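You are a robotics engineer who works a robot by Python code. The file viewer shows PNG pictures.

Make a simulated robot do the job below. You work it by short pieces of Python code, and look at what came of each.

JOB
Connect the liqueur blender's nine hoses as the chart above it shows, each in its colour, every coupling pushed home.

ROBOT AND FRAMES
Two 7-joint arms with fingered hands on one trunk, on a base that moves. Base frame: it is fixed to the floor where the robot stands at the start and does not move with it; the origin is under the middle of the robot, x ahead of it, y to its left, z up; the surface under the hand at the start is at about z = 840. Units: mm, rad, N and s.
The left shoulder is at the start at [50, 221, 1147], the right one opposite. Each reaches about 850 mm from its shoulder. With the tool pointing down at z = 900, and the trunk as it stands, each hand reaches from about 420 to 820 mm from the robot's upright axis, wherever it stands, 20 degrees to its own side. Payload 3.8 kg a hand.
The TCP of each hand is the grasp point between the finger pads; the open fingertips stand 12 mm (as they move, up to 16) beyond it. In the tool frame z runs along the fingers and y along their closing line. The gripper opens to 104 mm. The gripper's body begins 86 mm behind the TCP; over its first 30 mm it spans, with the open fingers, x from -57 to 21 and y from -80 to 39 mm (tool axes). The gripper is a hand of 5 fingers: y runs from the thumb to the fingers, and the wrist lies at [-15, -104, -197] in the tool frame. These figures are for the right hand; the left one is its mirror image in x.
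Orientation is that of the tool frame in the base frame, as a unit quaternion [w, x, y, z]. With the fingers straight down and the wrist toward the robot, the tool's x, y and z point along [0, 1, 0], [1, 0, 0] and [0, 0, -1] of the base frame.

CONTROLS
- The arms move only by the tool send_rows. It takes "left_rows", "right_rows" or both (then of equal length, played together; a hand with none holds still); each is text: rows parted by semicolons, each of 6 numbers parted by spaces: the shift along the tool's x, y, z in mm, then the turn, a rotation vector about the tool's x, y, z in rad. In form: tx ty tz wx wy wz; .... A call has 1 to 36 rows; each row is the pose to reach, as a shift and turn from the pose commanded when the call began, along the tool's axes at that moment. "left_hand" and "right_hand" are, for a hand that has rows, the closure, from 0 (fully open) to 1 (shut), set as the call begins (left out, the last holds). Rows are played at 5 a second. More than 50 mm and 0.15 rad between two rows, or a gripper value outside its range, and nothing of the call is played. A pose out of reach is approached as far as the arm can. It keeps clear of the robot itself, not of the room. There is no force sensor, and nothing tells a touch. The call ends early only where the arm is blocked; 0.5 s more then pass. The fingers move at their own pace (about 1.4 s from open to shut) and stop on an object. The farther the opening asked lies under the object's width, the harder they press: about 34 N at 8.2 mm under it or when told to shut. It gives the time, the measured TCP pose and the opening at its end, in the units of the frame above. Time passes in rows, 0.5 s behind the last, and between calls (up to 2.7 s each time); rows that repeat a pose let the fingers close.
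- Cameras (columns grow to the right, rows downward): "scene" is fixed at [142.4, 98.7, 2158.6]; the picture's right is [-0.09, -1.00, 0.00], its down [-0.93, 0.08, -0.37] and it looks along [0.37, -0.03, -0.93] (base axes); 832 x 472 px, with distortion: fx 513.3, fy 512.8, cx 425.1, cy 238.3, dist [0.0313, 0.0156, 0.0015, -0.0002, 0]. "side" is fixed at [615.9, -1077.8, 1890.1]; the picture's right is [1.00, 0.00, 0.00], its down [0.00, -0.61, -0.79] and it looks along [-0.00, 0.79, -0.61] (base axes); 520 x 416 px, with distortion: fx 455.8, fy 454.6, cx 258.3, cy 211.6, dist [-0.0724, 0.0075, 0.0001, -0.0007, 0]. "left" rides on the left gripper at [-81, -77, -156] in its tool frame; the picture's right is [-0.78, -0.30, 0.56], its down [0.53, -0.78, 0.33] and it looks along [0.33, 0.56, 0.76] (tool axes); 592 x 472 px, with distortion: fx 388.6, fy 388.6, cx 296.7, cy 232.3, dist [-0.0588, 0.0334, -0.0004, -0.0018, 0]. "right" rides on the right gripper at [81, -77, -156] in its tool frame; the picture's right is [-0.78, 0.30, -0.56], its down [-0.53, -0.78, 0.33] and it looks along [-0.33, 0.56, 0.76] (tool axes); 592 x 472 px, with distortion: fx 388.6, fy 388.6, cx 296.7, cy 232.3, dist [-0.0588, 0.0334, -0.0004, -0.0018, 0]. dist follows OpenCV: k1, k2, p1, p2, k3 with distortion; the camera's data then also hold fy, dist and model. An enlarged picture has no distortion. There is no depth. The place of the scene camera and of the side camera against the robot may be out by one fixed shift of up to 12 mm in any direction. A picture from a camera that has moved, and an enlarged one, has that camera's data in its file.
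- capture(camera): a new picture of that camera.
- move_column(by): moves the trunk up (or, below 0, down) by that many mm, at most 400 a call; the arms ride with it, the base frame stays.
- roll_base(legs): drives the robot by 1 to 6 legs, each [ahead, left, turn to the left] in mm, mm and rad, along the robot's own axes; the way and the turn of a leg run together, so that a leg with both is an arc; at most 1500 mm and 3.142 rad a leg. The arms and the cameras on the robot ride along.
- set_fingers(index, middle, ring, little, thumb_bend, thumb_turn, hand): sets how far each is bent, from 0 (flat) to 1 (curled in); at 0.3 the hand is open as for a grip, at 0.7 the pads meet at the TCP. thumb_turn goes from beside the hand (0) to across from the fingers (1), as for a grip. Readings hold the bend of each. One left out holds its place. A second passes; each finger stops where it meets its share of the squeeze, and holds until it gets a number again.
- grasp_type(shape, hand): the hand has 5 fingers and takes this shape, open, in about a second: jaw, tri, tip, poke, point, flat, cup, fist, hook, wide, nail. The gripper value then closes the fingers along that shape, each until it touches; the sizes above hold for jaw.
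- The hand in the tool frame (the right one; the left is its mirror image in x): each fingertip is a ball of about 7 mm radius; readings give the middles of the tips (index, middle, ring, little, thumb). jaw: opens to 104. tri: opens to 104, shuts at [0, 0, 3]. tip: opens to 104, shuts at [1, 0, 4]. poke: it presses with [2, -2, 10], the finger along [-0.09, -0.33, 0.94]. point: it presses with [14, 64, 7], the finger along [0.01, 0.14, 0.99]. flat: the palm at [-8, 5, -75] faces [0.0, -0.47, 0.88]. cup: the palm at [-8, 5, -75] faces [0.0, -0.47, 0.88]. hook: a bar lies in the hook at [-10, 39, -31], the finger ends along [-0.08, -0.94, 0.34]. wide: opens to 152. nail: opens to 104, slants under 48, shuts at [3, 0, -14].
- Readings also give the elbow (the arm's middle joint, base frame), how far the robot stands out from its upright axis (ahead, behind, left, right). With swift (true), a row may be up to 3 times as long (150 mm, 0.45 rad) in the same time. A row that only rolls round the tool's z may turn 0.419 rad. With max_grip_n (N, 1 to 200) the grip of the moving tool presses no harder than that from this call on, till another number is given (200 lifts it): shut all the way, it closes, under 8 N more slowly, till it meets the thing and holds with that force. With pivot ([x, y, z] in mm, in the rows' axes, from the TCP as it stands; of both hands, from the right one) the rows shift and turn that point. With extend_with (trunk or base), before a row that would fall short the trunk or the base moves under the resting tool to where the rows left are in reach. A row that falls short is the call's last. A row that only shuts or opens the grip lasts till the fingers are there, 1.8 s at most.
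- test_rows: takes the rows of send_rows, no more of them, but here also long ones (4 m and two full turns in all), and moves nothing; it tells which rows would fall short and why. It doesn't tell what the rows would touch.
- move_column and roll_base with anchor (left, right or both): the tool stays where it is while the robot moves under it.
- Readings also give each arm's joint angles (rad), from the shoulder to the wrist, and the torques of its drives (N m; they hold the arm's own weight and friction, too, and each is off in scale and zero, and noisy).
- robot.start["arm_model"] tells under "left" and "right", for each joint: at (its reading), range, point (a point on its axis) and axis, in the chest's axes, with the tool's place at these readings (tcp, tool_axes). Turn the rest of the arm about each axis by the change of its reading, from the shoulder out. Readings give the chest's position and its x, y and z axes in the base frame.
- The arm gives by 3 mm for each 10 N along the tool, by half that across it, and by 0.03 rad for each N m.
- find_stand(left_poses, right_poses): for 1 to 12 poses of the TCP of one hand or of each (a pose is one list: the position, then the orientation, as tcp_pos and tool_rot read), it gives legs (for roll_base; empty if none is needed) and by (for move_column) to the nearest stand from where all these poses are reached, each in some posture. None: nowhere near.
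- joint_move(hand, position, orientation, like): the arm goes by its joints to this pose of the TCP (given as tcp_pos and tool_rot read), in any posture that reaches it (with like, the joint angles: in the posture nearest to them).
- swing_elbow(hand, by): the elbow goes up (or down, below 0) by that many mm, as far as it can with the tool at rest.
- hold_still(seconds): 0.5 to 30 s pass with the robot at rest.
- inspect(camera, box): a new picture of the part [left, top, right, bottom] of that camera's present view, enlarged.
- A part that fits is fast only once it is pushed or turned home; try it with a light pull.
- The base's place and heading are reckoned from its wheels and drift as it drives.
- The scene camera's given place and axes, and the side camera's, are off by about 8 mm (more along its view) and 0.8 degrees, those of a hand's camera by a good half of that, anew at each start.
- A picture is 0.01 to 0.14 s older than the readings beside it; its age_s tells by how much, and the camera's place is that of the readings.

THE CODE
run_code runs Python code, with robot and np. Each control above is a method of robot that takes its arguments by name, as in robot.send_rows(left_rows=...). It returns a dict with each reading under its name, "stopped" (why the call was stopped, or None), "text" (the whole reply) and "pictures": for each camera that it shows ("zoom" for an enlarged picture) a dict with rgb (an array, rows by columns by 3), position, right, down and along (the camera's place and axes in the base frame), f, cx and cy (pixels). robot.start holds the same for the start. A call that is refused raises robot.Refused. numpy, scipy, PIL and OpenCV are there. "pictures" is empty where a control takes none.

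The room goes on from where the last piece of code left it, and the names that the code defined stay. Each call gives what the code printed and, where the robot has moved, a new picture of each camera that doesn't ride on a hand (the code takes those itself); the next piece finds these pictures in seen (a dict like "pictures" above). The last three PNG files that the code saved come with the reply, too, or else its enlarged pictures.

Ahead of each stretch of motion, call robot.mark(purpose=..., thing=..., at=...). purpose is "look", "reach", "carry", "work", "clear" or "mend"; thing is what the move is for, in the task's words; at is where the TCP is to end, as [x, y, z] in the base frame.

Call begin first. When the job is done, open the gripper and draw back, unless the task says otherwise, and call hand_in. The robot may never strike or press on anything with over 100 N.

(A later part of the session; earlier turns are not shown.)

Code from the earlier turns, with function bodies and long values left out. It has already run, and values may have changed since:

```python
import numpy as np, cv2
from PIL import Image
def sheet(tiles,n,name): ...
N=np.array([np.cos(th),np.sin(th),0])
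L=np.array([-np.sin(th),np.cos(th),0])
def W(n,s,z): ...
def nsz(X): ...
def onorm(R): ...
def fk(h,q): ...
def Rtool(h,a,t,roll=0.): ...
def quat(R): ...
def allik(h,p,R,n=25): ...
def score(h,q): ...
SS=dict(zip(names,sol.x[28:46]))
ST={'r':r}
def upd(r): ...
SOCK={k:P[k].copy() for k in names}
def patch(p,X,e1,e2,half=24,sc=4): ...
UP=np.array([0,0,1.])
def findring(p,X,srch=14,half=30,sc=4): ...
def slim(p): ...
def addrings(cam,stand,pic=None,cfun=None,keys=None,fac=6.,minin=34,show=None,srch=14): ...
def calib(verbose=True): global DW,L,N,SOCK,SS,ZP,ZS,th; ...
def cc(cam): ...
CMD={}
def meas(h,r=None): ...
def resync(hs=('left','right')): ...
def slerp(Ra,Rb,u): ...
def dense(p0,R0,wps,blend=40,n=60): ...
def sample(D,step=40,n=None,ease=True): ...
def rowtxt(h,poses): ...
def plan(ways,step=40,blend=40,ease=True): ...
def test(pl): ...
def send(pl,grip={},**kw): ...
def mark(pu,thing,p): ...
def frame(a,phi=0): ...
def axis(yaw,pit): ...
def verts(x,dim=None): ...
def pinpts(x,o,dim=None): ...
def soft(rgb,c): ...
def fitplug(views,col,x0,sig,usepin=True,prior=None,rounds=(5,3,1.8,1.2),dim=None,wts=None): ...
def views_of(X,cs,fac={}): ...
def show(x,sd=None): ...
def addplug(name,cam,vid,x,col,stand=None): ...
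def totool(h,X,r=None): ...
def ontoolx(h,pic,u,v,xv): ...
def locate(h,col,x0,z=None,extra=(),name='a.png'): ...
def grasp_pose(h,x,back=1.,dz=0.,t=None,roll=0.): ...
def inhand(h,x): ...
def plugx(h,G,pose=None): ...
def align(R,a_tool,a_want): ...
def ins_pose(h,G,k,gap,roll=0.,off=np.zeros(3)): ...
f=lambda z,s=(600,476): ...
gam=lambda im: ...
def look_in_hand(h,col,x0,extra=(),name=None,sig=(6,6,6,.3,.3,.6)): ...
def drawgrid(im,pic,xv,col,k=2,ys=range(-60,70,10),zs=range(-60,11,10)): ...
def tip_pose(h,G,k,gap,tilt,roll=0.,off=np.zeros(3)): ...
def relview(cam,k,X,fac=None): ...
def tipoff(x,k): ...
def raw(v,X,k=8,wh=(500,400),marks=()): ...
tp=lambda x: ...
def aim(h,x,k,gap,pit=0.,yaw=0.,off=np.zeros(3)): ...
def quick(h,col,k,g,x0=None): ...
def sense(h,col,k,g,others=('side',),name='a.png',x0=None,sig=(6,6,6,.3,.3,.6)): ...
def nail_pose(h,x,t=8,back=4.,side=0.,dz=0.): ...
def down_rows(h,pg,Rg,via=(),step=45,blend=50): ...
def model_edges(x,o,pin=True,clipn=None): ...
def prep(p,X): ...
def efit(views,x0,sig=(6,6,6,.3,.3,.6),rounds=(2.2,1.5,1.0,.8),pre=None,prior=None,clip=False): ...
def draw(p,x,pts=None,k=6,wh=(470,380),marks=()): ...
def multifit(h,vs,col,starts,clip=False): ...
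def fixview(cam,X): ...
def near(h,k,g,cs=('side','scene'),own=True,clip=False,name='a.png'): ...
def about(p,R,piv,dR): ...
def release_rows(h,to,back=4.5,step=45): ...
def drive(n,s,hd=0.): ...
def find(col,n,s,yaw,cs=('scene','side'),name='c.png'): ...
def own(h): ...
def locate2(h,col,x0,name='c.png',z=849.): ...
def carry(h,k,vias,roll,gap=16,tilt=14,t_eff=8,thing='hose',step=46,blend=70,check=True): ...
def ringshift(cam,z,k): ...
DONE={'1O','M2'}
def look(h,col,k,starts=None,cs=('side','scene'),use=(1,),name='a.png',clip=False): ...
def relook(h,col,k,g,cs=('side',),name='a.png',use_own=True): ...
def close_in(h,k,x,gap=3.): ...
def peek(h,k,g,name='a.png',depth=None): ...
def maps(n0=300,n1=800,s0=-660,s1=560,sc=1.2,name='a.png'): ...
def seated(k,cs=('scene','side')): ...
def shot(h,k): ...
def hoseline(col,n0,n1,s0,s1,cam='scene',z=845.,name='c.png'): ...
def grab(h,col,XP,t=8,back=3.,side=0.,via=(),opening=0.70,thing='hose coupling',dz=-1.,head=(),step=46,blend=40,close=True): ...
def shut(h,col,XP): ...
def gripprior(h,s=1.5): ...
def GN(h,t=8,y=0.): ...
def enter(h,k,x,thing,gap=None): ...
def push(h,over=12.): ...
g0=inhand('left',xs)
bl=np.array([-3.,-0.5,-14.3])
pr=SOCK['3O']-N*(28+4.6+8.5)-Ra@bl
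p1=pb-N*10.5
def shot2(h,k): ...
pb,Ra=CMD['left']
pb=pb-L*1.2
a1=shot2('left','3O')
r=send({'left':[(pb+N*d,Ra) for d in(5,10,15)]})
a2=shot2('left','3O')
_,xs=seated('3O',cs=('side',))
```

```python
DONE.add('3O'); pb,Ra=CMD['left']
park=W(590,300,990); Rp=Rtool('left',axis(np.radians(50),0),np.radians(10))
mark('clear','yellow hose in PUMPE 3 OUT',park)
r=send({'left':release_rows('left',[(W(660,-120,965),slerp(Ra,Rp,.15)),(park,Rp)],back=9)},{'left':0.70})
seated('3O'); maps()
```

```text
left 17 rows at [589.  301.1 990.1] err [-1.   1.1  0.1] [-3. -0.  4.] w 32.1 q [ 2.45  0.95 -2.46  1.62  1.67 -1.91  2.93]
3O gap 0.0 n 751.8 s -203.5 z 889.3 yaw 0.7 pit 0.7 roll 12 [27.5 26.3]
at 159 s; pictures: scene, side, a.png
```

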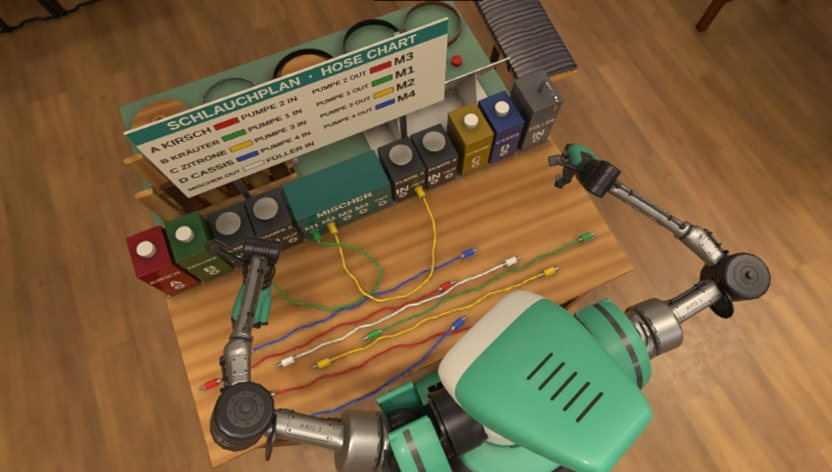

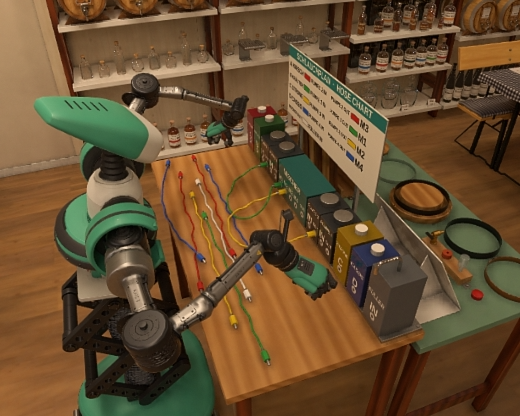

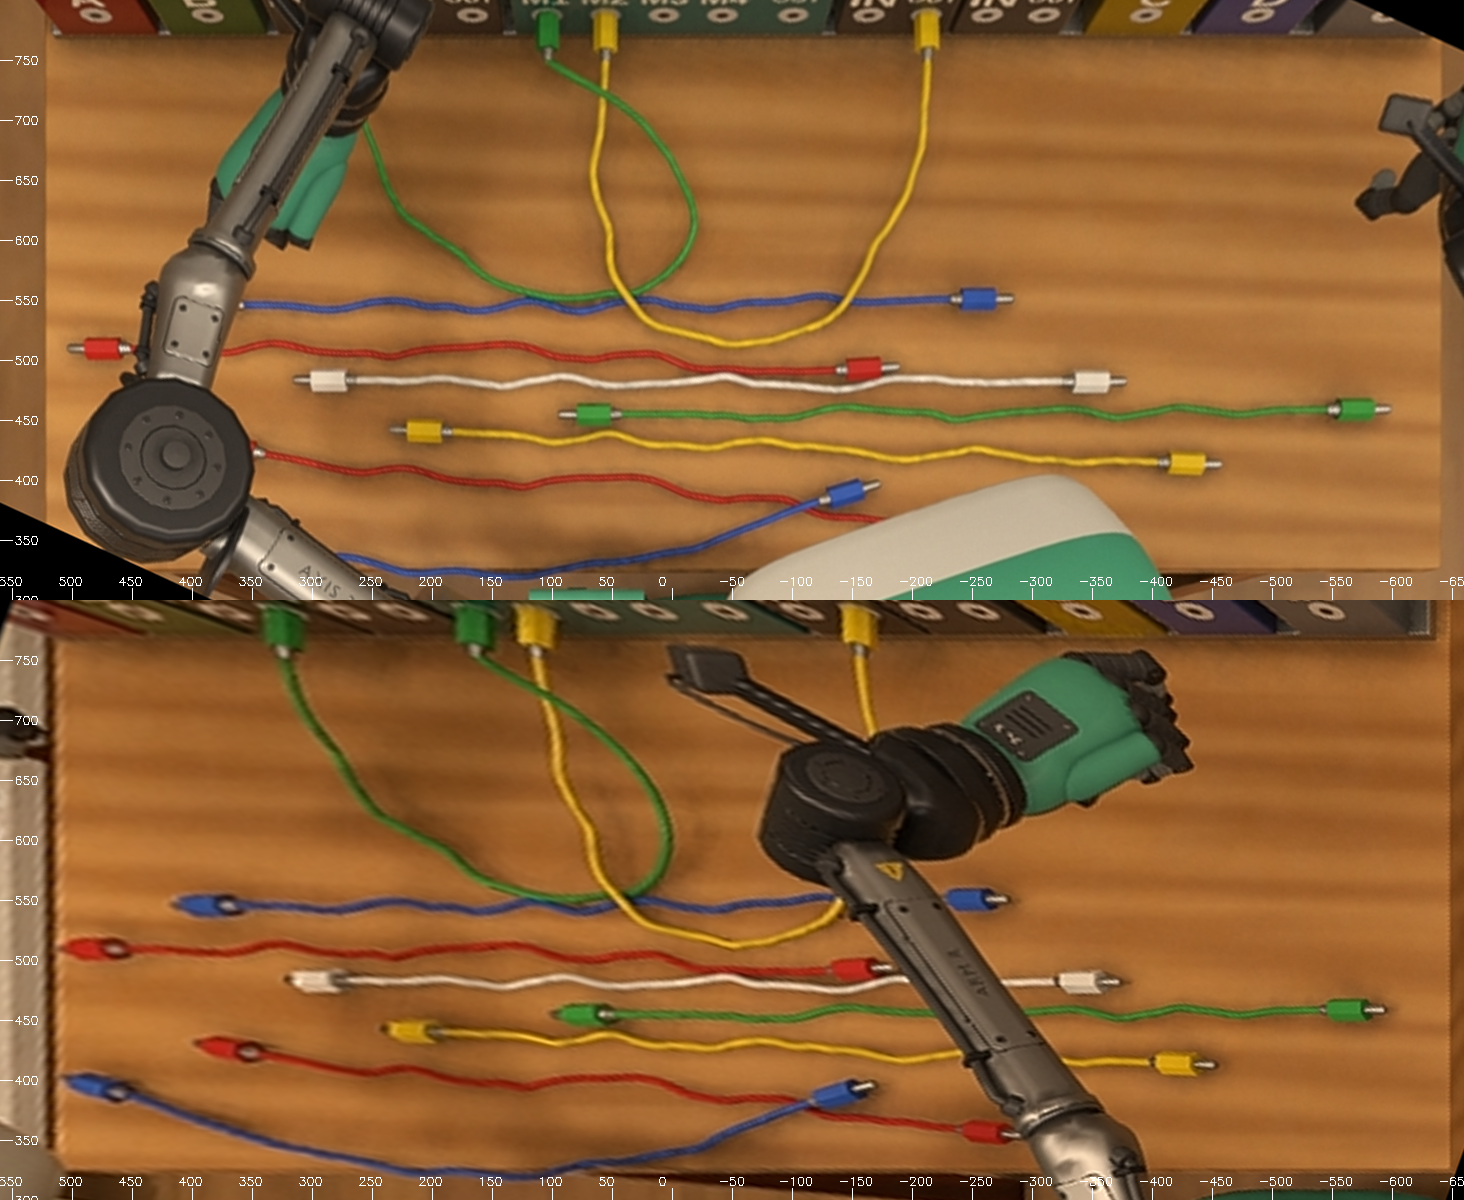

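```python
def chest():
    r=ST['r']; return np.array(r['chest position']),onorm(np.array(r['chest axes']).T)
def sols(h,p,R,n=60,dz=0.):
    pc,Rc=chest(); pc=pc+UP*dz; out=[]
    for q in allik(h,Rc.T@(p-pc),Rc.T@R,n):
        pts=fk(h,q)[2]; el=nsz(Rc@pts[3]+pc); out.append((score(h,q),q,el))
    return out
def showsols(h,p,R,dz=0.):
    o=sols(h,p,R,dz=dz)
    for sg in(-1,1):
        oo=sorted([s for s in o if np.sign(s[1][5])==sg and s[2][2]>950],key=lambda s:-s[0])
        print('   branch',sg,len(oo),*[f"\n      {s[0]:.2f} {s[1].round(2)} el {s[2].round()}" for s in oo[:2]])
for h,nm,(n_,s_,yw) in[('right','b1R',(552,-255,-90)),('right','y2R',(413,-429,-90)),('left','b1L',(545,320,90)),('left','r1L',(510,475,90)),('left','y2L',(440,207,90))]:
    pg,Rg=nail_pose(h,[n_,s_,849,np.radians(yw)],8,3); print(h,nm); showsols(h,pg,Rg)
for h,k,ro in[('right','4I',25),('left','A',10),('left','2I',-10)]:
    print(h,k); showsols(h,*tip_pose(h,GN(h),k,0,14,ro))
print(ST['r']['left_joint angles'],ST['r']['right_joint angles'])
```

```text
right b1R
   branch -1 5 
      0.24 [ 1.65  0.42 -1.82  1.39  2.02 -1.76 -2.14] el [ 454. -453. 1120.] 
      0.05 [ 1.39  0.44 -1.46  1.39  1.76 -1.96 -2.08] el [ 441. -457. 1061.]
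   branch 1 6 
      0.29 [ 1.71  0.4  -1.91  1.39 -1.06  1.72  0.97] el [ 456. -449. 1135.] 
      0.21 [ 1.6   0.43 -1.75  1.39 -1.17  1.8   1.01] el [ 452. -456. 1109.]
right y2R
   branch -1 11 
      0.33 [ 1.88  1.15 -2.13  2.1   1.87 -1.68 -2.2 ] el [ 320. -615. 1155.] 
      0.32 [ 1.87  1.15 -2.11  2.1   1.86 -1.68 -2.19] el [ 319. -616. 1153.]
   branch 1 18 
      0.36 [ 1.94  1.13 -2.2   2.1  -1.26  1.65  0.94] el [ 323. -613. 1163.] 
      0.35 [ 1.93  1.13 -2.19  2.1  -1.26  1.65  0.94] el [ 322. -613. 1162.]
left b1L
   branch -1 15 
      0.21 [ 1.91 -0.2   2.21  1.36 -2.54 -1.37  2.42] el [ 469.   48. 1185.] 
      0.15 [ 1.91  1.03 -2.22  1.36  1.83 -1.79 -2.85] el [ 351.  321. 1162.]
   branch 1 24 
      0.20 [-0.93  2.37  0.32  1.36 -0.93  1.53  0.17] el [ 385.  279. 1225.] 
      0.18 [ 2.01  0.99 -2.38  1.36 -1.23  1.72  0.27] el [ 358.  315. 1178.]
left r1L
   branch -1 13 
      0.49 [ 1.58  0.12  1.78  1.04 -2.19 -1.52  2.11] el [ 464.  146. 1102.] 
      0.47 [ 1.55  0.12  1.73  1.04 -2.14 -1.54  2.09] el [ 463.  145. 1095.]
   branch 1 20 
      0.56 [ 1.69  0.15  1.94  1.04  0.75  1.44 -0.97] el [ 465.  154. 1129.] 
      0.54 [ 1.65  0.14  1.88  1.04  0.83  1.47 -1.  ] el [ 465.  151. 1119.]
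left y2L
   branch -1 7 
      0.21 [-0.68  2.36  0.21  1.98  2.2  -1.32 -2.57] el [ 356.  284. 1270.] 
      0.19 [ 1.69  1.26 -1.9   1.98  1.77 -1.82 -2.35] el [ 297.  353. 1134.]
   branch 1 13 
      0.33 [-0.82  2.11  0.48  1.98 -1.15  1.52  0.69] el [ 330.  326. 1217.] 
      0.21 [-0.94  2.02  0.64  1.98 -1.22  1.61  0.73] el [ 319.  338. 1193.]
right 4I
   branch -1 7 
      0.31 [ 1.18  0.47 -1.07  1.54  0.67 -1.7   2.49] el [ 418. -470. 1020.] 
      0.26 [ 1.68  0.55 -1.74  1.54  1.13 -1.39  2.74] el [ 441. -488. 1133.]
   branch 1 8 
      0.59 [ 1.86  0.5  -1.98  1.54 -1.86  1.25 -0.35] el [ 445. -477. 1174.] 
      0.49 [ 1.93  0.47 -2.07  1.54 -1.8   1.2  -0.33] el [ 445. -470. 1190.]
left A
   branch -1 25 
      0.85 [ 1.18  1.1  -1.01  1.06  0.85 -1.16  1.7 ] el [ 322.  332. 1082.] 
      0.84 [ 1.14  1.09 -0.94  1.06  0.82 -1.17  1.69] el [ 322.  331. 1077.]
   branch 1 13 
      0.71 [ 1.39  1.14 -1.35  1.06 -2.16  1.09 -1.38] el [ 324.  336. 1105.] 
      0.44 [ 1.03  1.04 -0.73  1.06 -2.42  1.22 -1.5 ] el [ 323.  325. 1060.]
left 2I
   branch -1 7 
      0.30 [ 1.92  0.68 -2.23  1.53  0.98 -1.52  2.7 ] el [ 421.  248. 1179.] 
      0.28 [ 1.53  0.8  -1.67  1.53  0.64 -1.72  2.5 ] el [ 402.  270. 1103.]
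   branch 1 14 
      0.13 [ 1.27  0.78 -1.3   1.53 -2.73  1.81 -0.79] el [ 390.  267. 1055.] 
      0.04 [ 1.17  0.76 -1.16  1.53 -2.82  1.83 -0.85] el [ 385.  263. 1037.]
[2.45, 0.948, -2.461, 1.62, 1.669, -1.909, 2.932] [1.745, 1.625, -1.436, 2.185, 1.11, -1.292, 1.386]
at 159 s; pictures: none, as the robot has not moved
```

```python
HP=np.array([[0,0,0],[2,25,-14],[2,-50,-17],[7,55,-40],[15,30,-80],[-50,25,-45],[-50,20,-85],[81,-77,-156],[95,-90,-185],[-15,-104,-197]],float)
def simjoint(h,q0,q1,n=21):
    pc,Rc=chest(); out=[]; hp=HP*[1 if h=='right' else -1,1,1]
    for u in np.linspace(0,1,n):
        p,R,pts,_=fk(h,q0+(q1-q0)*u); out.append(np.array([nsz(Rc@(p+R@v)+pc) for v in hp]))
    out=np.array(out); t=out[:,0]; d=t[-1]-t[0]; u=np.clip((t-t[0])@d/max(d@d,1e-6),0,1); dev=np.linalg.norm(t-t[0]-u[:,None]*d,axis=1).max()
    return out,dev
def flipplan(h,p,R,show_=True):
    q0=np.array(ST['r'][h+'_joint angles']); c=[s for s in sols(h,p,R,80) if s[1][5]>0 and s[1][2]<0 and s[1][0]>0.5 and s[0]>.1]; res=[]
    for s in c:
        o,dev=simjoint(h,q0,s[1]); res.append((dev,s,o))
    res.sort(key=lambda r:r[0]-100*r[1][0])
    for dev,s,o in res[:2]: print('dev %.0f'%dev,s[1].round(2),'max n %.0f at'%o[...,0].max(),o.reshape(-1,3)[o[...,0].argmax()].round(),'min z %.0f'%o[...,2].min(),'mid',o[10,0].round())
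    return res[0] if res else None
Rb=Rtool('right',-L,np.radians(8))
for tgt in[(552,-255,960),(480,-330,1000),(450,-450,1000),(420,-560,1050)]:
    print(tgt); flipplan('right',W(*tgt),Rb)
Rl=Rtool('left',L,np.radians(8))
for tgt in[(545,330,960),(450,380,1000),(420,480,1030)]:
    print('left',tgt); flipplan('left',W(*tgt),Rl)
```

```text
(552, -255, 960)
dev 244 [ 2.21  0.32 -2.25  1.47 -0.61  1.71  0.85] max n 765 at [ 765. -330. 1174.] min z 954 mid [ 714. -178. 1112.]
dev 238 [ 2.29  0.25 -2.37  1.47 -0.5   1.66  0.77] max n 765 at [ 765. -320. 1162.] min z 952 mid [ 713. -169. 1098.]
(480, -330, 1000)
dev 276 [ 2.28  0.74 -2.11  1.87 -0.75  1.81  1.02] max n 735 at [ 735. -384. 1191.] min z 996 mid [ 652. -199. 1161.]
dev 275 [ 2.55  0.55 -2.45  1.87 -0.56  1.65  0.81] max n 737 at [ 737. -363. 1173.] min z 991 mid [ 657. -177. 1136.]
(450, -450, 1000)
(420, -560, 1050)
left (545, 330, 960)
left (450, 380, 1000)
left (420, 480, 1030)
at 159 s; pictures: none, as the robot has not moved
```

```python
XB=find('b',552,-255,-90,cs=('scene',))
pg,Rg=nail_pose('right',XB,8,3); tgt=pg+UP*110
res=flipplan('right',tgt,Rg)
def jmove(h,p,R,like):
    try:
        r=upd(robot.joint_move(hand=h,position=[float(v) for v in p],orientation=quat(R),like=[float(v) for v in like]))
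    except robot.Refused as e:
        print('refused',e); return None
    m=meas(h); CMD[h]=(np.array(p),R) if np.linalg.norm(m[0]-p)<4 else m
    print(h,nsz(m[0]).round(1),nsz(m[0]-p).round(1),np.round(r[h+'_joint angles'],2),r['clock']); return r
mark('reach','blue hose coupling',pg)
r=jmove('right',tgt,Rg,[1.95,0.4,-2.0,1.47,-0.9,1.75,0.95])
```

```text
b n 549.1 s -253.1 z 850.2 yaw -90.2 pit -0.5 roll -1 sd [0.78 0.66 2.74] [0.5 0.8 1. ] [32.4]
dev 250 [ 2.15  0.34 -2.2   1.48 -0.66  1.69  0.89] max n 765 at [ 765. -331. 1171.] min z 940 mid [ 713. -178. 1107.]
dev 253 [ 2.1   0.37 -2.13  1.48 -0.71  1.72  0.93] max n 764 at [ 764. -335. 1177.] min z 941 mid [ 712. -182. 1113.]
right [ 547.8 -249.5  944.4] [-0.3  0.6  0.1] [ 1.98  0.43 -1.95  1.48 -0.84  1.81  1.02] 162.9
at 163 s; pictures: scene, side, c.png
```

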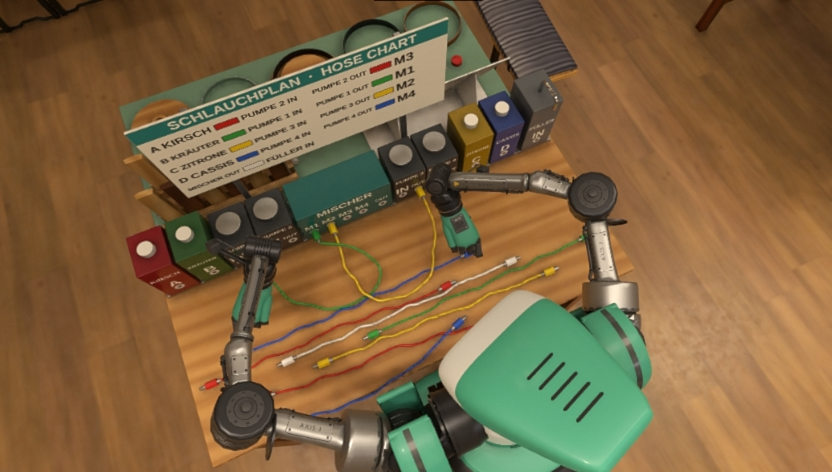

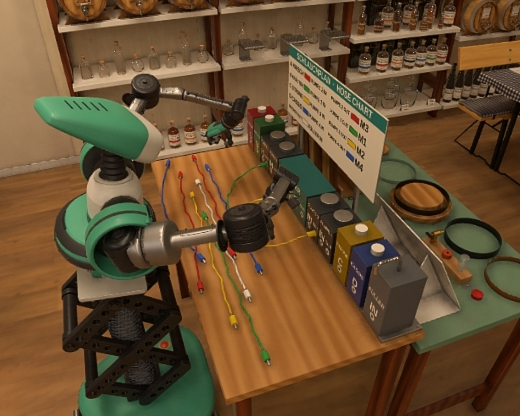

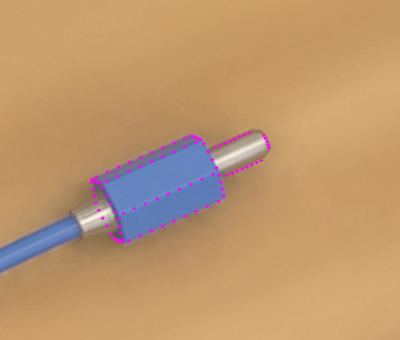

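```python
XP=locate2('right','b',XB)
x,g=grab('right','b',XP,thing='blue hose coupling',blend=20)
if x is not None and 9<ST['r']['right_width']<17.5 and abs(g['a'][1])<.15:
    ok=carry('right','4I',[(556,-262,890,.1),(640,-272,895,.75)],roll=25,thing='blue hose to PUMPE 4 IN',blend=50)
    if ok: x,g,vs=look('right','b','4I',name='b.png')
```

```text
plug n 547.5 s -255.5 z 849.0 yaw -89.3 pit -0.8 roll 1 [38.6] | free z 845.6
right 5 rows at [ 546.7 -250.7  833.9] err [0.2 1.8 0.6] [-1.  2. -5.] w 31.8 q [ 1.79  0.38 -2.02  1.42 -0.97  1.65  0.95]
right 1 rows at [ 546.6 -251.2  833.4] err [0.1 1.3 0.1] [-3.  1. -5.] w 14.2 q [ 1.79  0.38 -2.02  1.42 -0.98  1.65  0.95]
[[2.7, 12.7, -14.6], [-8.5, -4.0, -50.2], [-25.0, -6.9, -57.9], [-36.7, -7.0, -63.9], [2.2, -17.2, -15.3]] 165.6
n 548.1 s -257.2 z 847.8 yaw -88.8 pit -0.6 roll 2 [35.2] [  8.   -1.4 -13.4] [ 0.99 -0.01  0.15]
right 3 rows at [ 546.5 -251.8  851.5] err [ 0.   0.7 -1.8] [ 0.  1. -3.] w 12.6 q [ 1.82  0.4  -2.    1.44 -0.96  1.68  0.96]
right 14 rows at [ 721.8 -246.5  866.6] err [ 1.3  1.3 -1.9] [1. 2. 2.] w 10.2 q [ 1.91  0.5  -2.06  1.6  -1.83  1.21 -0.29]
[[3.2, 12.1, -12.9], [-7.8, -3.2, -55.9], [-25.2, -4.7, -63.1], [-36.9, -7.6, -68.7], [3.1, -15.6, -14.7]] 170.0
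rings [array([ 2.9, -1. ]), array([-0.1, -0.1]), array([-0.1, -0. ])]
51.7 n 723.8 s -251.5 z 880.4 yaw -15.1 pit 32.1 roll 70 [40.6 11.2] tip [-18.1  -5.8   6.9]
41.8 n 723.5 s -251.7 z 876.9 yaw -15.6 pit 26.0 roll 11 [33.7  8.1] tip [-16.9  -6.7   0.6]
39.4 n 723.5 s -251.2 z 881.0 yaw -14.4 pit 39.5 roll 70 [31.2  8.2] tip [-20.5  -4.7  10.6]
in hand [  7.1  -1.  -13. ] [ 0.97  0.07 -0.25]
at 170 s; pictures: scene, side, c.png, a.png, b.png
```

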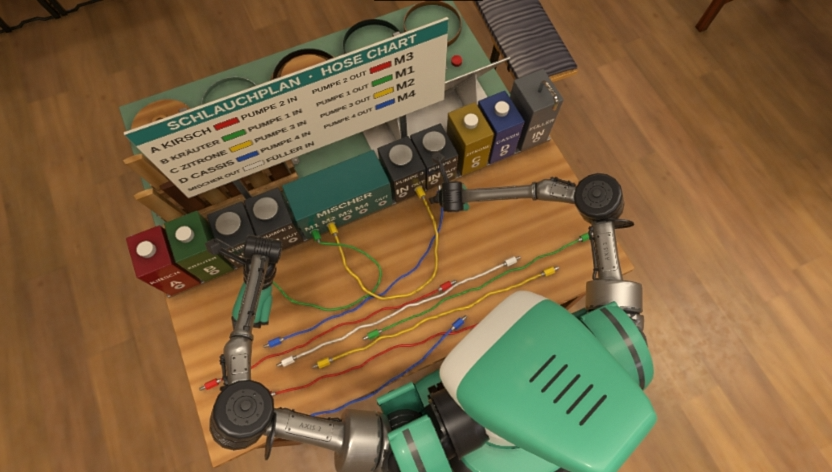

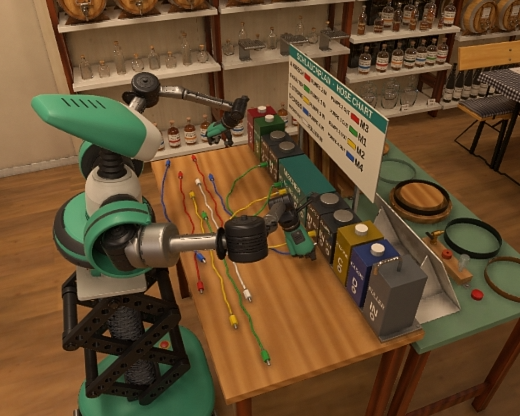

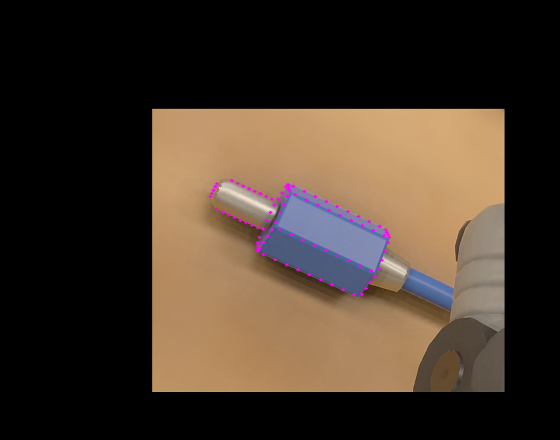

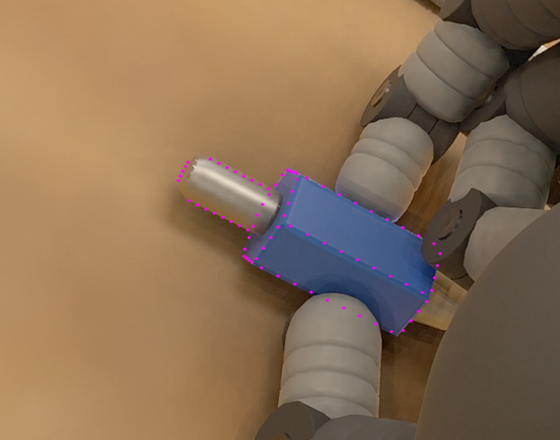

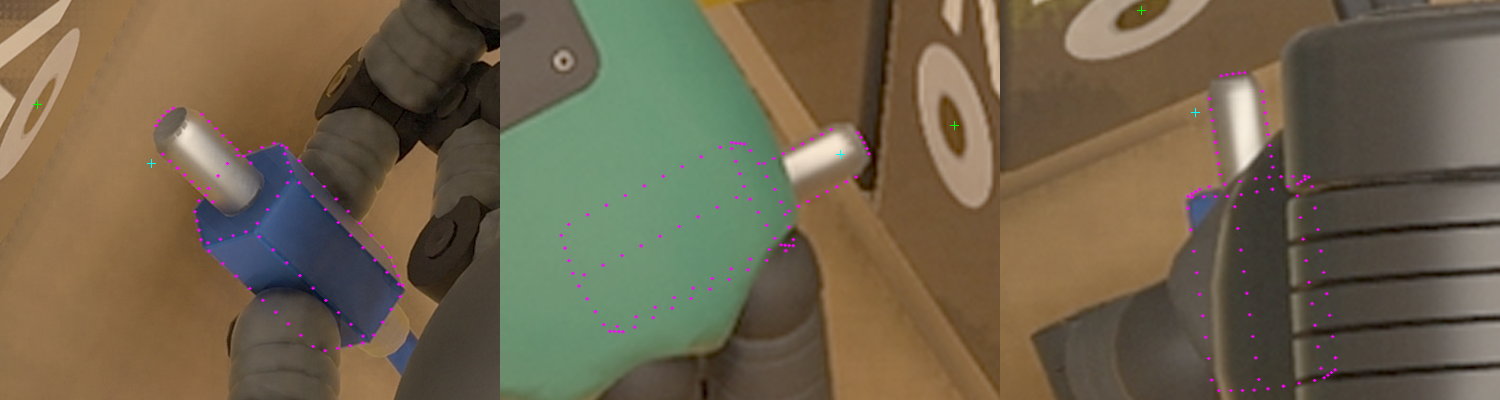

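```python
def touch_down(h,n,s,yaw=0.,t=20):
    R=Rtool(h,axis(np.radians(yaw),0),np.radians(t)); b=np.array([3. if h=='right' else -3.,-1.5,-14.]); return W(n,s,851.)-R@b,R
pd,Rd=touch_down('right',694,-305,-8)
p0,R0=CMD['right']
mark('mend','blue hose coupling',pd)
pl=plan({'right':[(p0-N*16-L*18+UP*2,slerp(R0,Rd,.4)),(pd+UP*20,Rd)]},step=36,blend=15)['right']+[(pd+UP*11,Rd),(pd+UP*4,Rd),(pd,Rd)]
r=send({'right':pl}); print(r['right_fingertips'])
def inhand_fit(h,col,ts=(0,12,24),name='a.png',rolls=(0,.5)):
    z=own(h); best=None; pre=[prep(z,meas(h)[0])]; pr=gripprior(h)
    for t in ts:
        for ro in rolls:
            x0=plugx(h,GN(h,t)); x0[5]+=ro
            x,sd,s_,_=efit([z],x0,pre=pre,prior=pr,rounds=(3,2.2,1.5,1,.8))
            if best is None or s_[0]>best[0]: best=(s_[0],x)
    x=best[1]; g=inhand(h,x); print(round(best[0],1),show(x),g['c'].round(1),g['a'].round(2)); Image.fromarray(draw(z,x,k=6,wh=(560,440))).save(name); return x,g
x,g=inhand_fit('right','b')
```

```text
right 9 rows at [ 695.7 -306.   837.5] err [-0.   0.8  0.7] [3. 2. 3.] w 10.1 q [ 1.87  0.3  -2.19  1.47 -1.83  1.57 -0.13]
[[2.8, 11.0, -14.0], [-7.8, -2.3, -53.4], [-24.9, -6.4, -61.0], [-36.0, -7.2, -66.6], [3.1, -15.6, -14.7]]
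40.9 n 697.0 s -307.9 z 850.6 yaw -15.9 pit 7.8 roll -24 [  5.9   1.7 -11.8] [0.97 0.14 0.21]
at 174 s; pictures: scene, side, a.png
```

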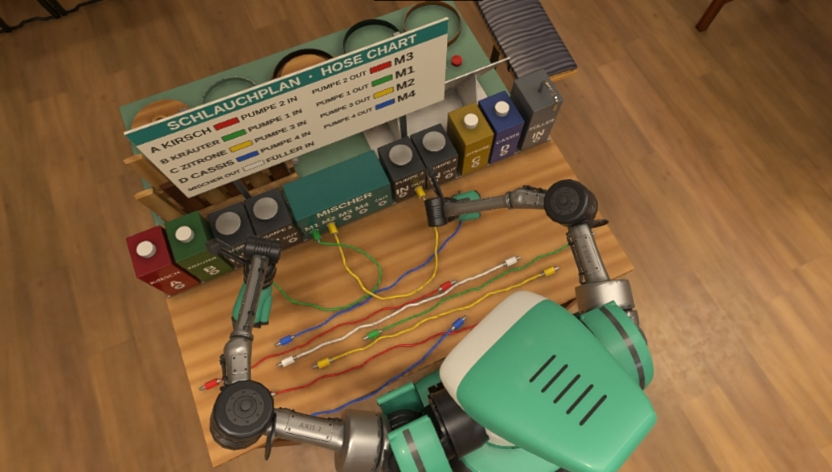

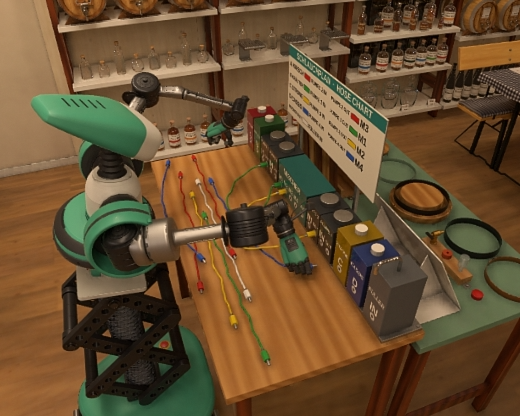

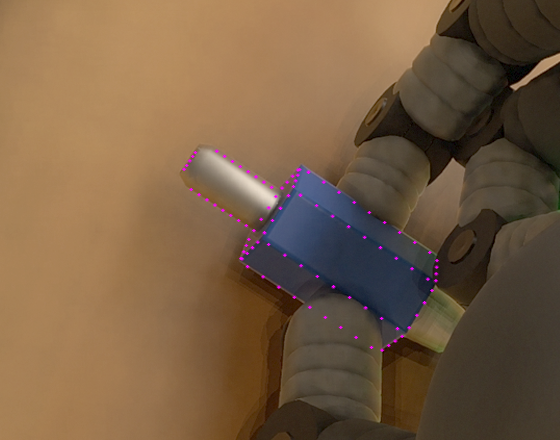

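```python
p0,R0=CMD['right']
pi_,Ri=tip_pose('right',g,'4I',14,9,27)
mark('carry','blue hose to PUMPE 4 IN',pi_)
pl=[(p0-UP*1.5,R0)]+plan({'right':[(p0+UP*30+L*8,slerp(R0,Ri,.4)),(pi_-N*14+UP*4-L*6,Ri),(pi_,Ri)]},step=36,blend=15)['right']
r=send({'right':pl},{'right':1.0},max_grip_n=10)
x0=plugx('right',g)
x,g,vs=look('right','b','4I',starts=[x0,x0+[0,0,0,-.05,.15,0]])
```

```text
right 8 rows at [ 721.2 -245.4  873.2] err [ 0.2  0.1 -0.3] [ 2.  1. -4.] w 10.0 q [ 1.92  0.54 -2.06  1.65 -1.89  1.16 -0.35]
rings [array([ 1.4, -0.8]), array([0.1, 0. ]), array([-0.1,  0.1])]
55.5 n 724.0 s -250.0 z 885.8 yaw 1.3 pit 15.5 roll 2 [42.2 13.3] tip [-13.5   2.9   4.3]
in hand [  7.4  -0.6 -11.5] [0.99 0.07 0.12]
at 176 s; pictures: scene, side, a.png
```

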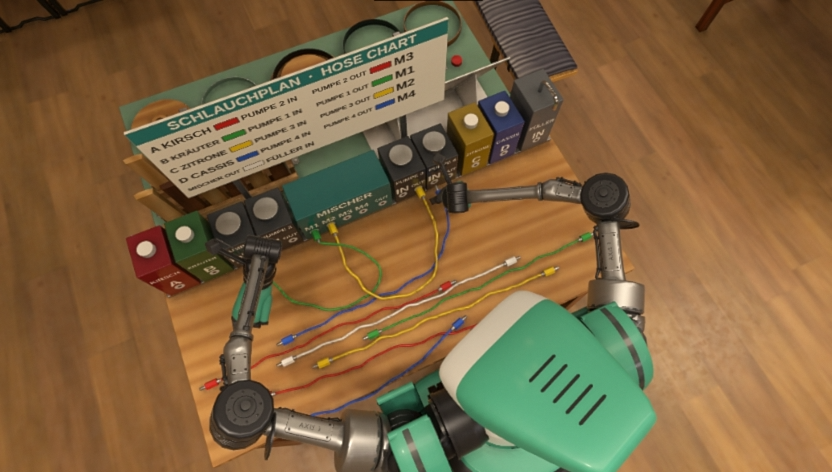

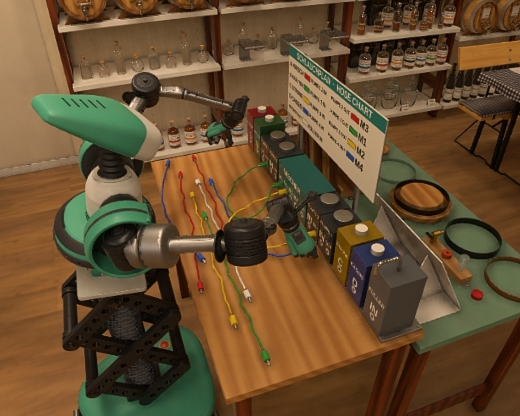

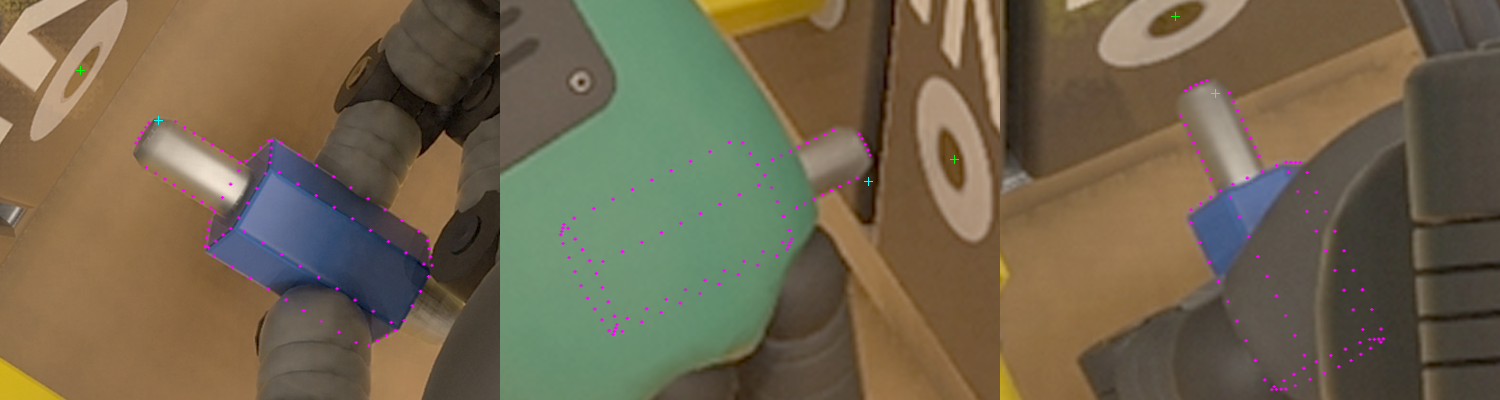

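```python
import inspect as _i, time
names="send plan test meas resync mark slerp rotm about Rtool axis nail_pose find locate2 grab shut carry tip_pose look relook close_in aim enter push peek shot shot2 seated release_rows touch_down inhand_fit inhand plugx tipoff own fixview maps hoseline zoom zoomat save gam f sheet draw raw cc addrings calib drive jmove sols showsols simjoint flipplan W nsz".split()
maps()
```

```text
at 176 s; pictures: a.png
```

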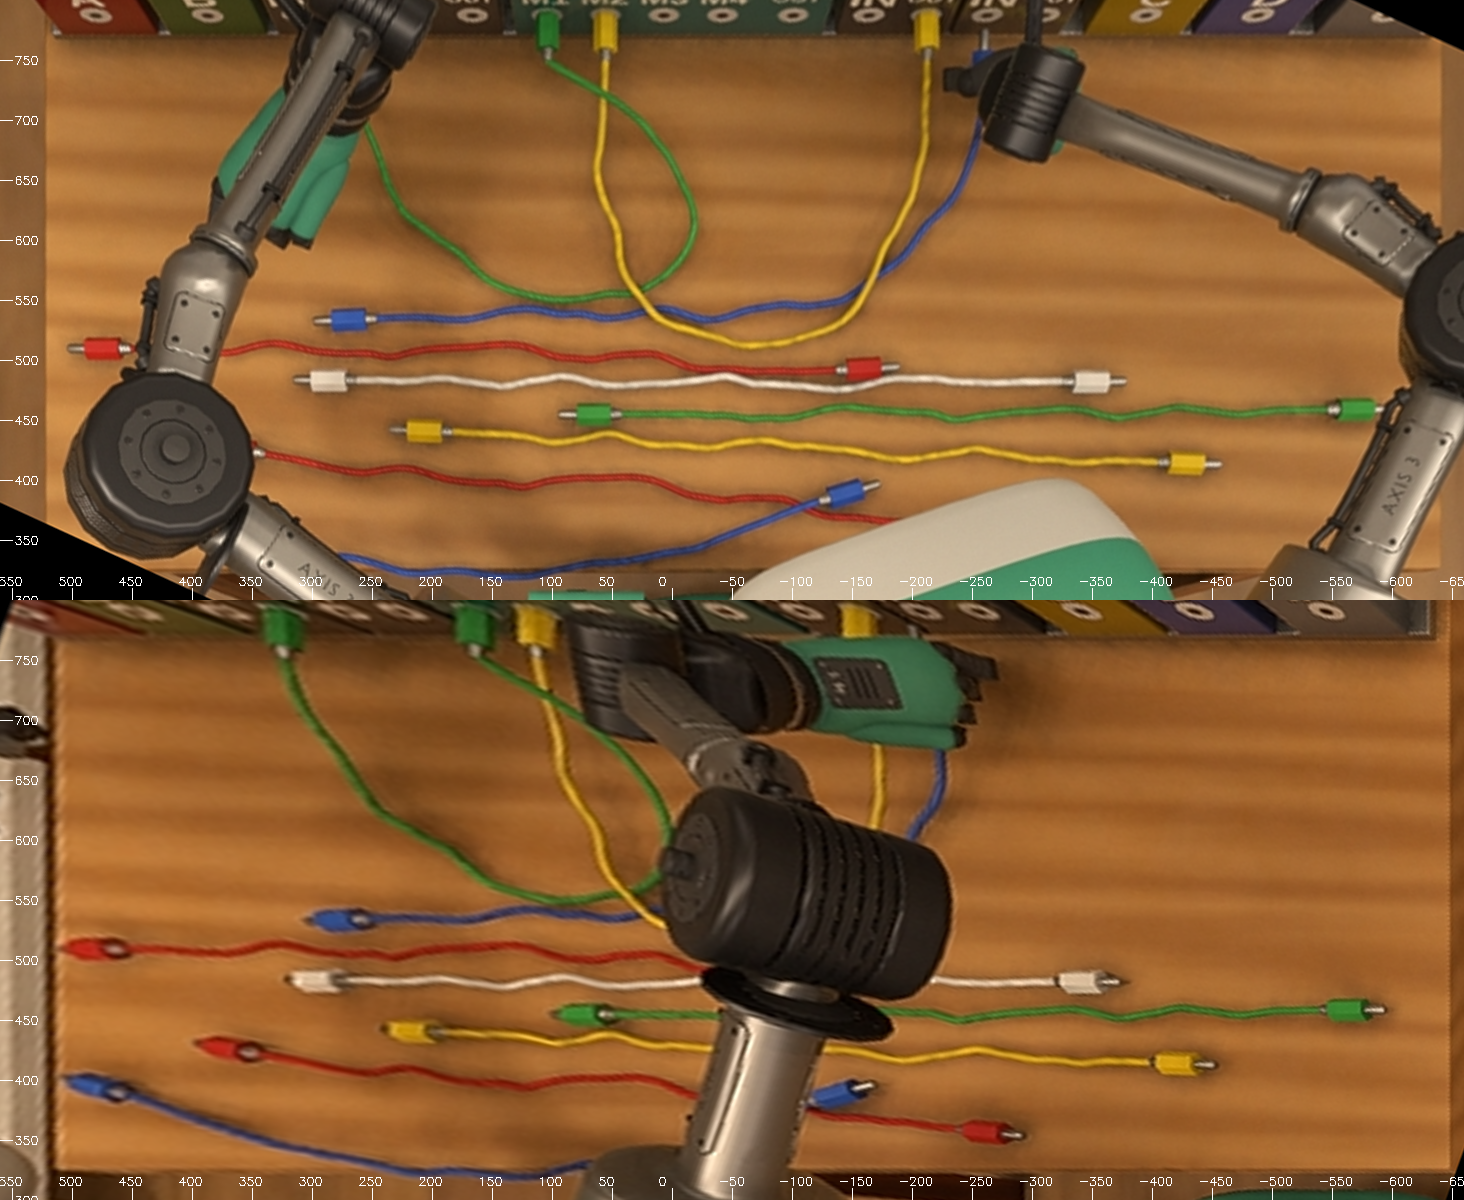

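```python
r=enter('right','4I',x,'blue hose into PUMPE 4 IN')
print(r['right_joint torques'], r['right_fingertips'])
Image.fromarray(np.vstack([peek('right','4I',g),shot2('right','4I')])).save('a.png')
```

```text
right 5 rows at [ 742.6 -248.5  877.1] err [-0.9 -0.8 -0.6] [-0.  6. -4.] w 9.2 q [ 1.92  0.51 -2.07  1.56 -1.84  1.14 -0.41]
[16.96, -0.71, 9.39, -2.97, -1.38, -0.57, 0.18] [[3.4, 12.3, -12.8], [-8.3, -2.4, -58.0], [-24.3, -5.2, -65.1], [-37.6, -5.7, -69.1], [2.1, -14.4, -15.5]]
at 178 s; pictures: scene, side, a.png
```

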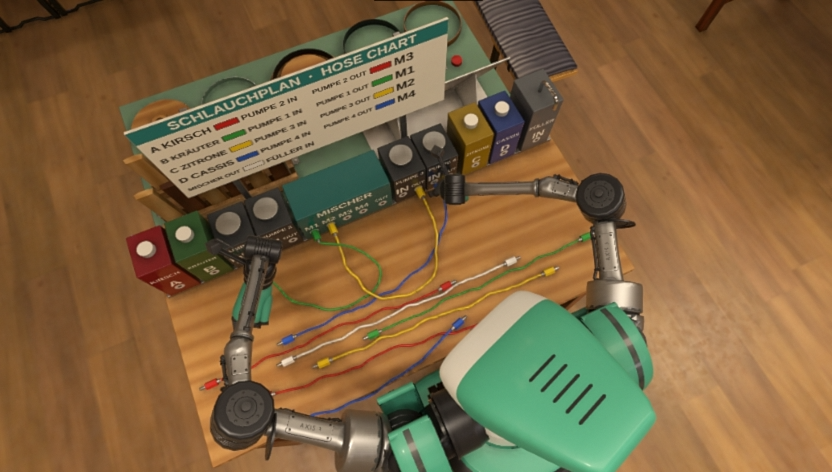

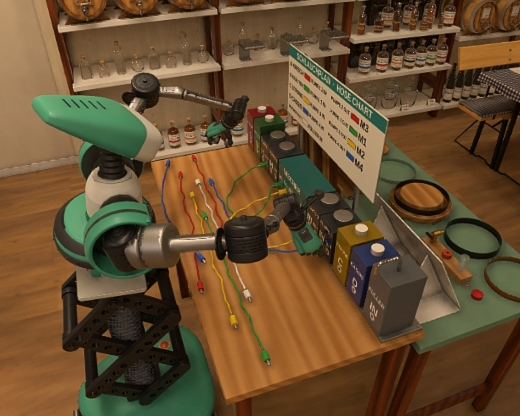

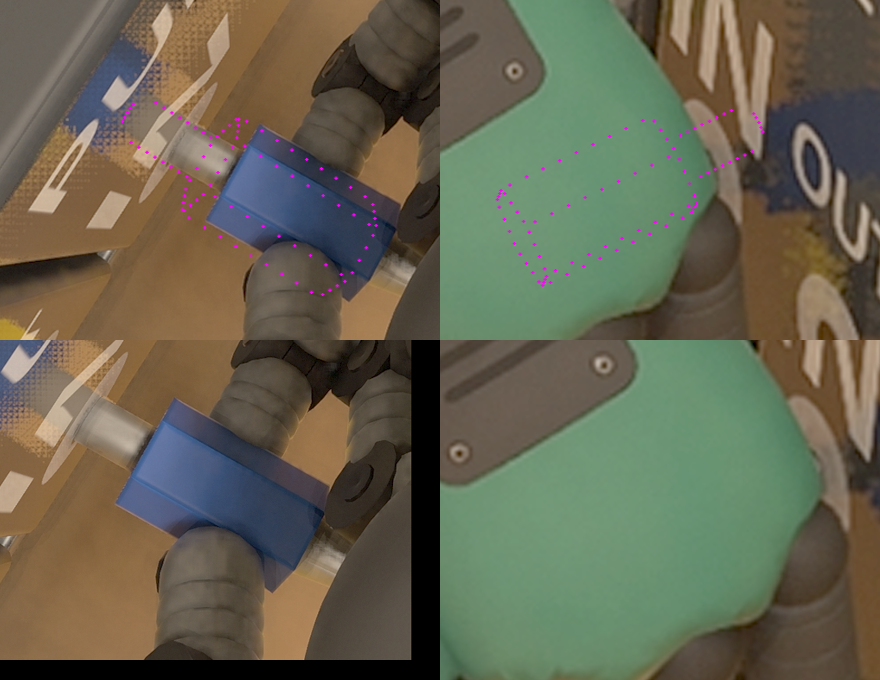

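```python
def inplace(h,k,cs=('side','scene'),gaps=(0,3,6,9,12),name='a.png'):
    z=cc(h)(robot.inspect(camera=h,box=[150,180,390,372] if h=='right' else [202,180,442,372])['pictures']['zoom']); ringshift(h,z,k)
    X=SOCK[k]-N*20; pre=[prep(z,X)]; out=[]
    for d in gaps:
        for ro in np.arange(-2,2)*np.pi/12:
            out.append(efit([z],[DW-14.5-d,SS[k],ZS,0,0,ro],sig=(3,.7,.7,.05,.05,.5),clip=True,pre=pre,rounds=(2,1.5,1,.8)))
    out.sort(key=lambda o:-sum(o[2])); x=out[0][0]
    for o in out[:3]: print(k,'gap %.1f'%(DW-14.6-o[0][0]),show(o[0]),np.round(o[2],1))
    g=inhand(h,x); print('in hand',g['c'].round(1),g['a'].round(2))
    vs=[z]+[v for v in [fixview(c,X) for c in cs] if v is not None]
    sheet([draw(v,x,k=7,wh=(480,380)) for v in vs],len(vs),name); return x,g
x,g=inplace('right','4I')
```

```text
Traceback (most recent call last):
  File "code100", line 13, in <module>
    x,g=inplace('right','4I')
        ~~~~~~~^^^^^^^^^^^^^^
  File "code100", line 3, in inplace
    z=cc(h)(robot.inspect(camera=h,box=[150,180,390,372] if h=='right' else [202,180,442,372])['pictures']['zoom']); ringshift(h,z,k)
                                                                                                                     ~~~~~~~~~^^^^^^^
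  File "code70", line 20, in ringshift
    for kk in sorted(names,key=lambda n:abs(SS[n]-SS[k]))[:3]:
              ~~~~~~^^^^^^^^^^^^^^^^^^^^^^^^^^^^^^^^^^^^^
  File "code70", line 20, in <lambda>
    for kk in sorted(names,key=lambda n:abs(SS[n]-SS[k]))[:3]:
                                            ~~^^^
KeyError: 'send'
at 178 s; pictures: 646_zoom.png
```

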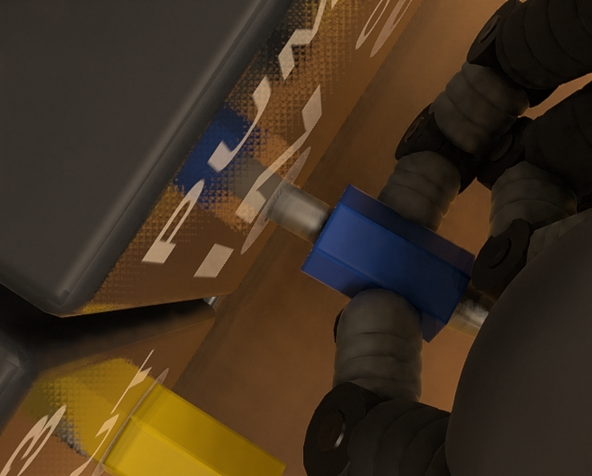

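```python
print(list(SS.keys())); names=list(SS.keys())
x,g=inplace('right','4I')
```

```text
['A', 'B', '1I', '1O', '2I', '2O', 'M1', 'M2', 'M3', 'M4', 'MO', '3I', '3O', '4I', '4O', 'C', 'D', 'F']
4I gap 9.7 n 742.1 s -253.6 z 888.9 yaw 3.0 pit 1.8 roll -14 [35.1]
4I gap 9.7 n 742.1 s -253.6 z 888.7 yaw 3.2 pit 1.7 roll -14 [33.7]
4I gap 9.7 n 742.1 s -253.6 z 889.0 yaw 2.6 pit 1.9 roll 3 [32.2]
in hand [  4.1  -0.4 -12.2] [0.93 0.14 0.33]
at 178 s; pictures: a.png
```

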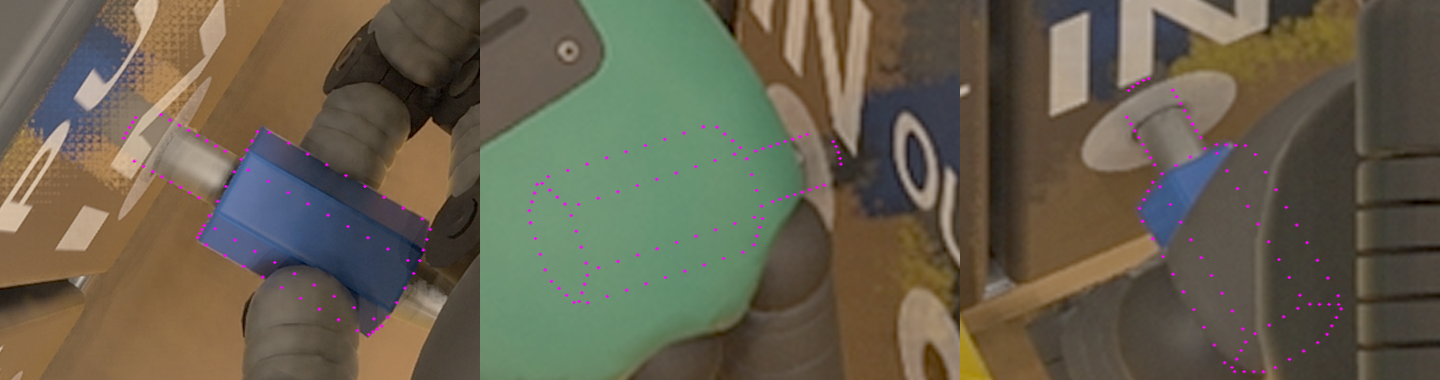

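```python
ST['home']=CMD['right'][0]+N*8.5
mark('work','blue hose into PUMPE 4 IN',ST['home'])
r=push('right',over=10)
x,g=inplace('right','4I')
```

```text
right 5 rows at [ 749.9 -247.5  875.1] err [-12.1   0.3  -2.6] [ -1.   6. -12.] w 7.6 q [ 1.9   0.48 -2.06  1.49 -1.82  1.14 -0.44]
[[3.3, 11.2, -12.4], [-8.3, -2.4, -58.0], [-24.3, -3.8, -65.6], [-36.6, -5.9, -71.5], [-0.5, -11.3, -16.9]] [23.48, 1.39, 11.92, -10.88, -4.91, -2.57, 0.52]
4I gap 4.6 n 747.2 s -255.0 z 889.8 yaw 3.4 pit 0.6 roll -56 [26.9]
4I gap 5.6 n 746.2 s -251.8 z 889.1 yaw 3.0 pit 0.2 roll 7 [24.]
4I gap 5.5 n 746.3 s -252.9 z 889.4 yaw 3.3 pit 0.5 roll 25 [23.2]
in hand [  3.1   0.2 -16.4] [0.92 0.14 0.36]
at 179 s; pictures: scene, side, a.png
```

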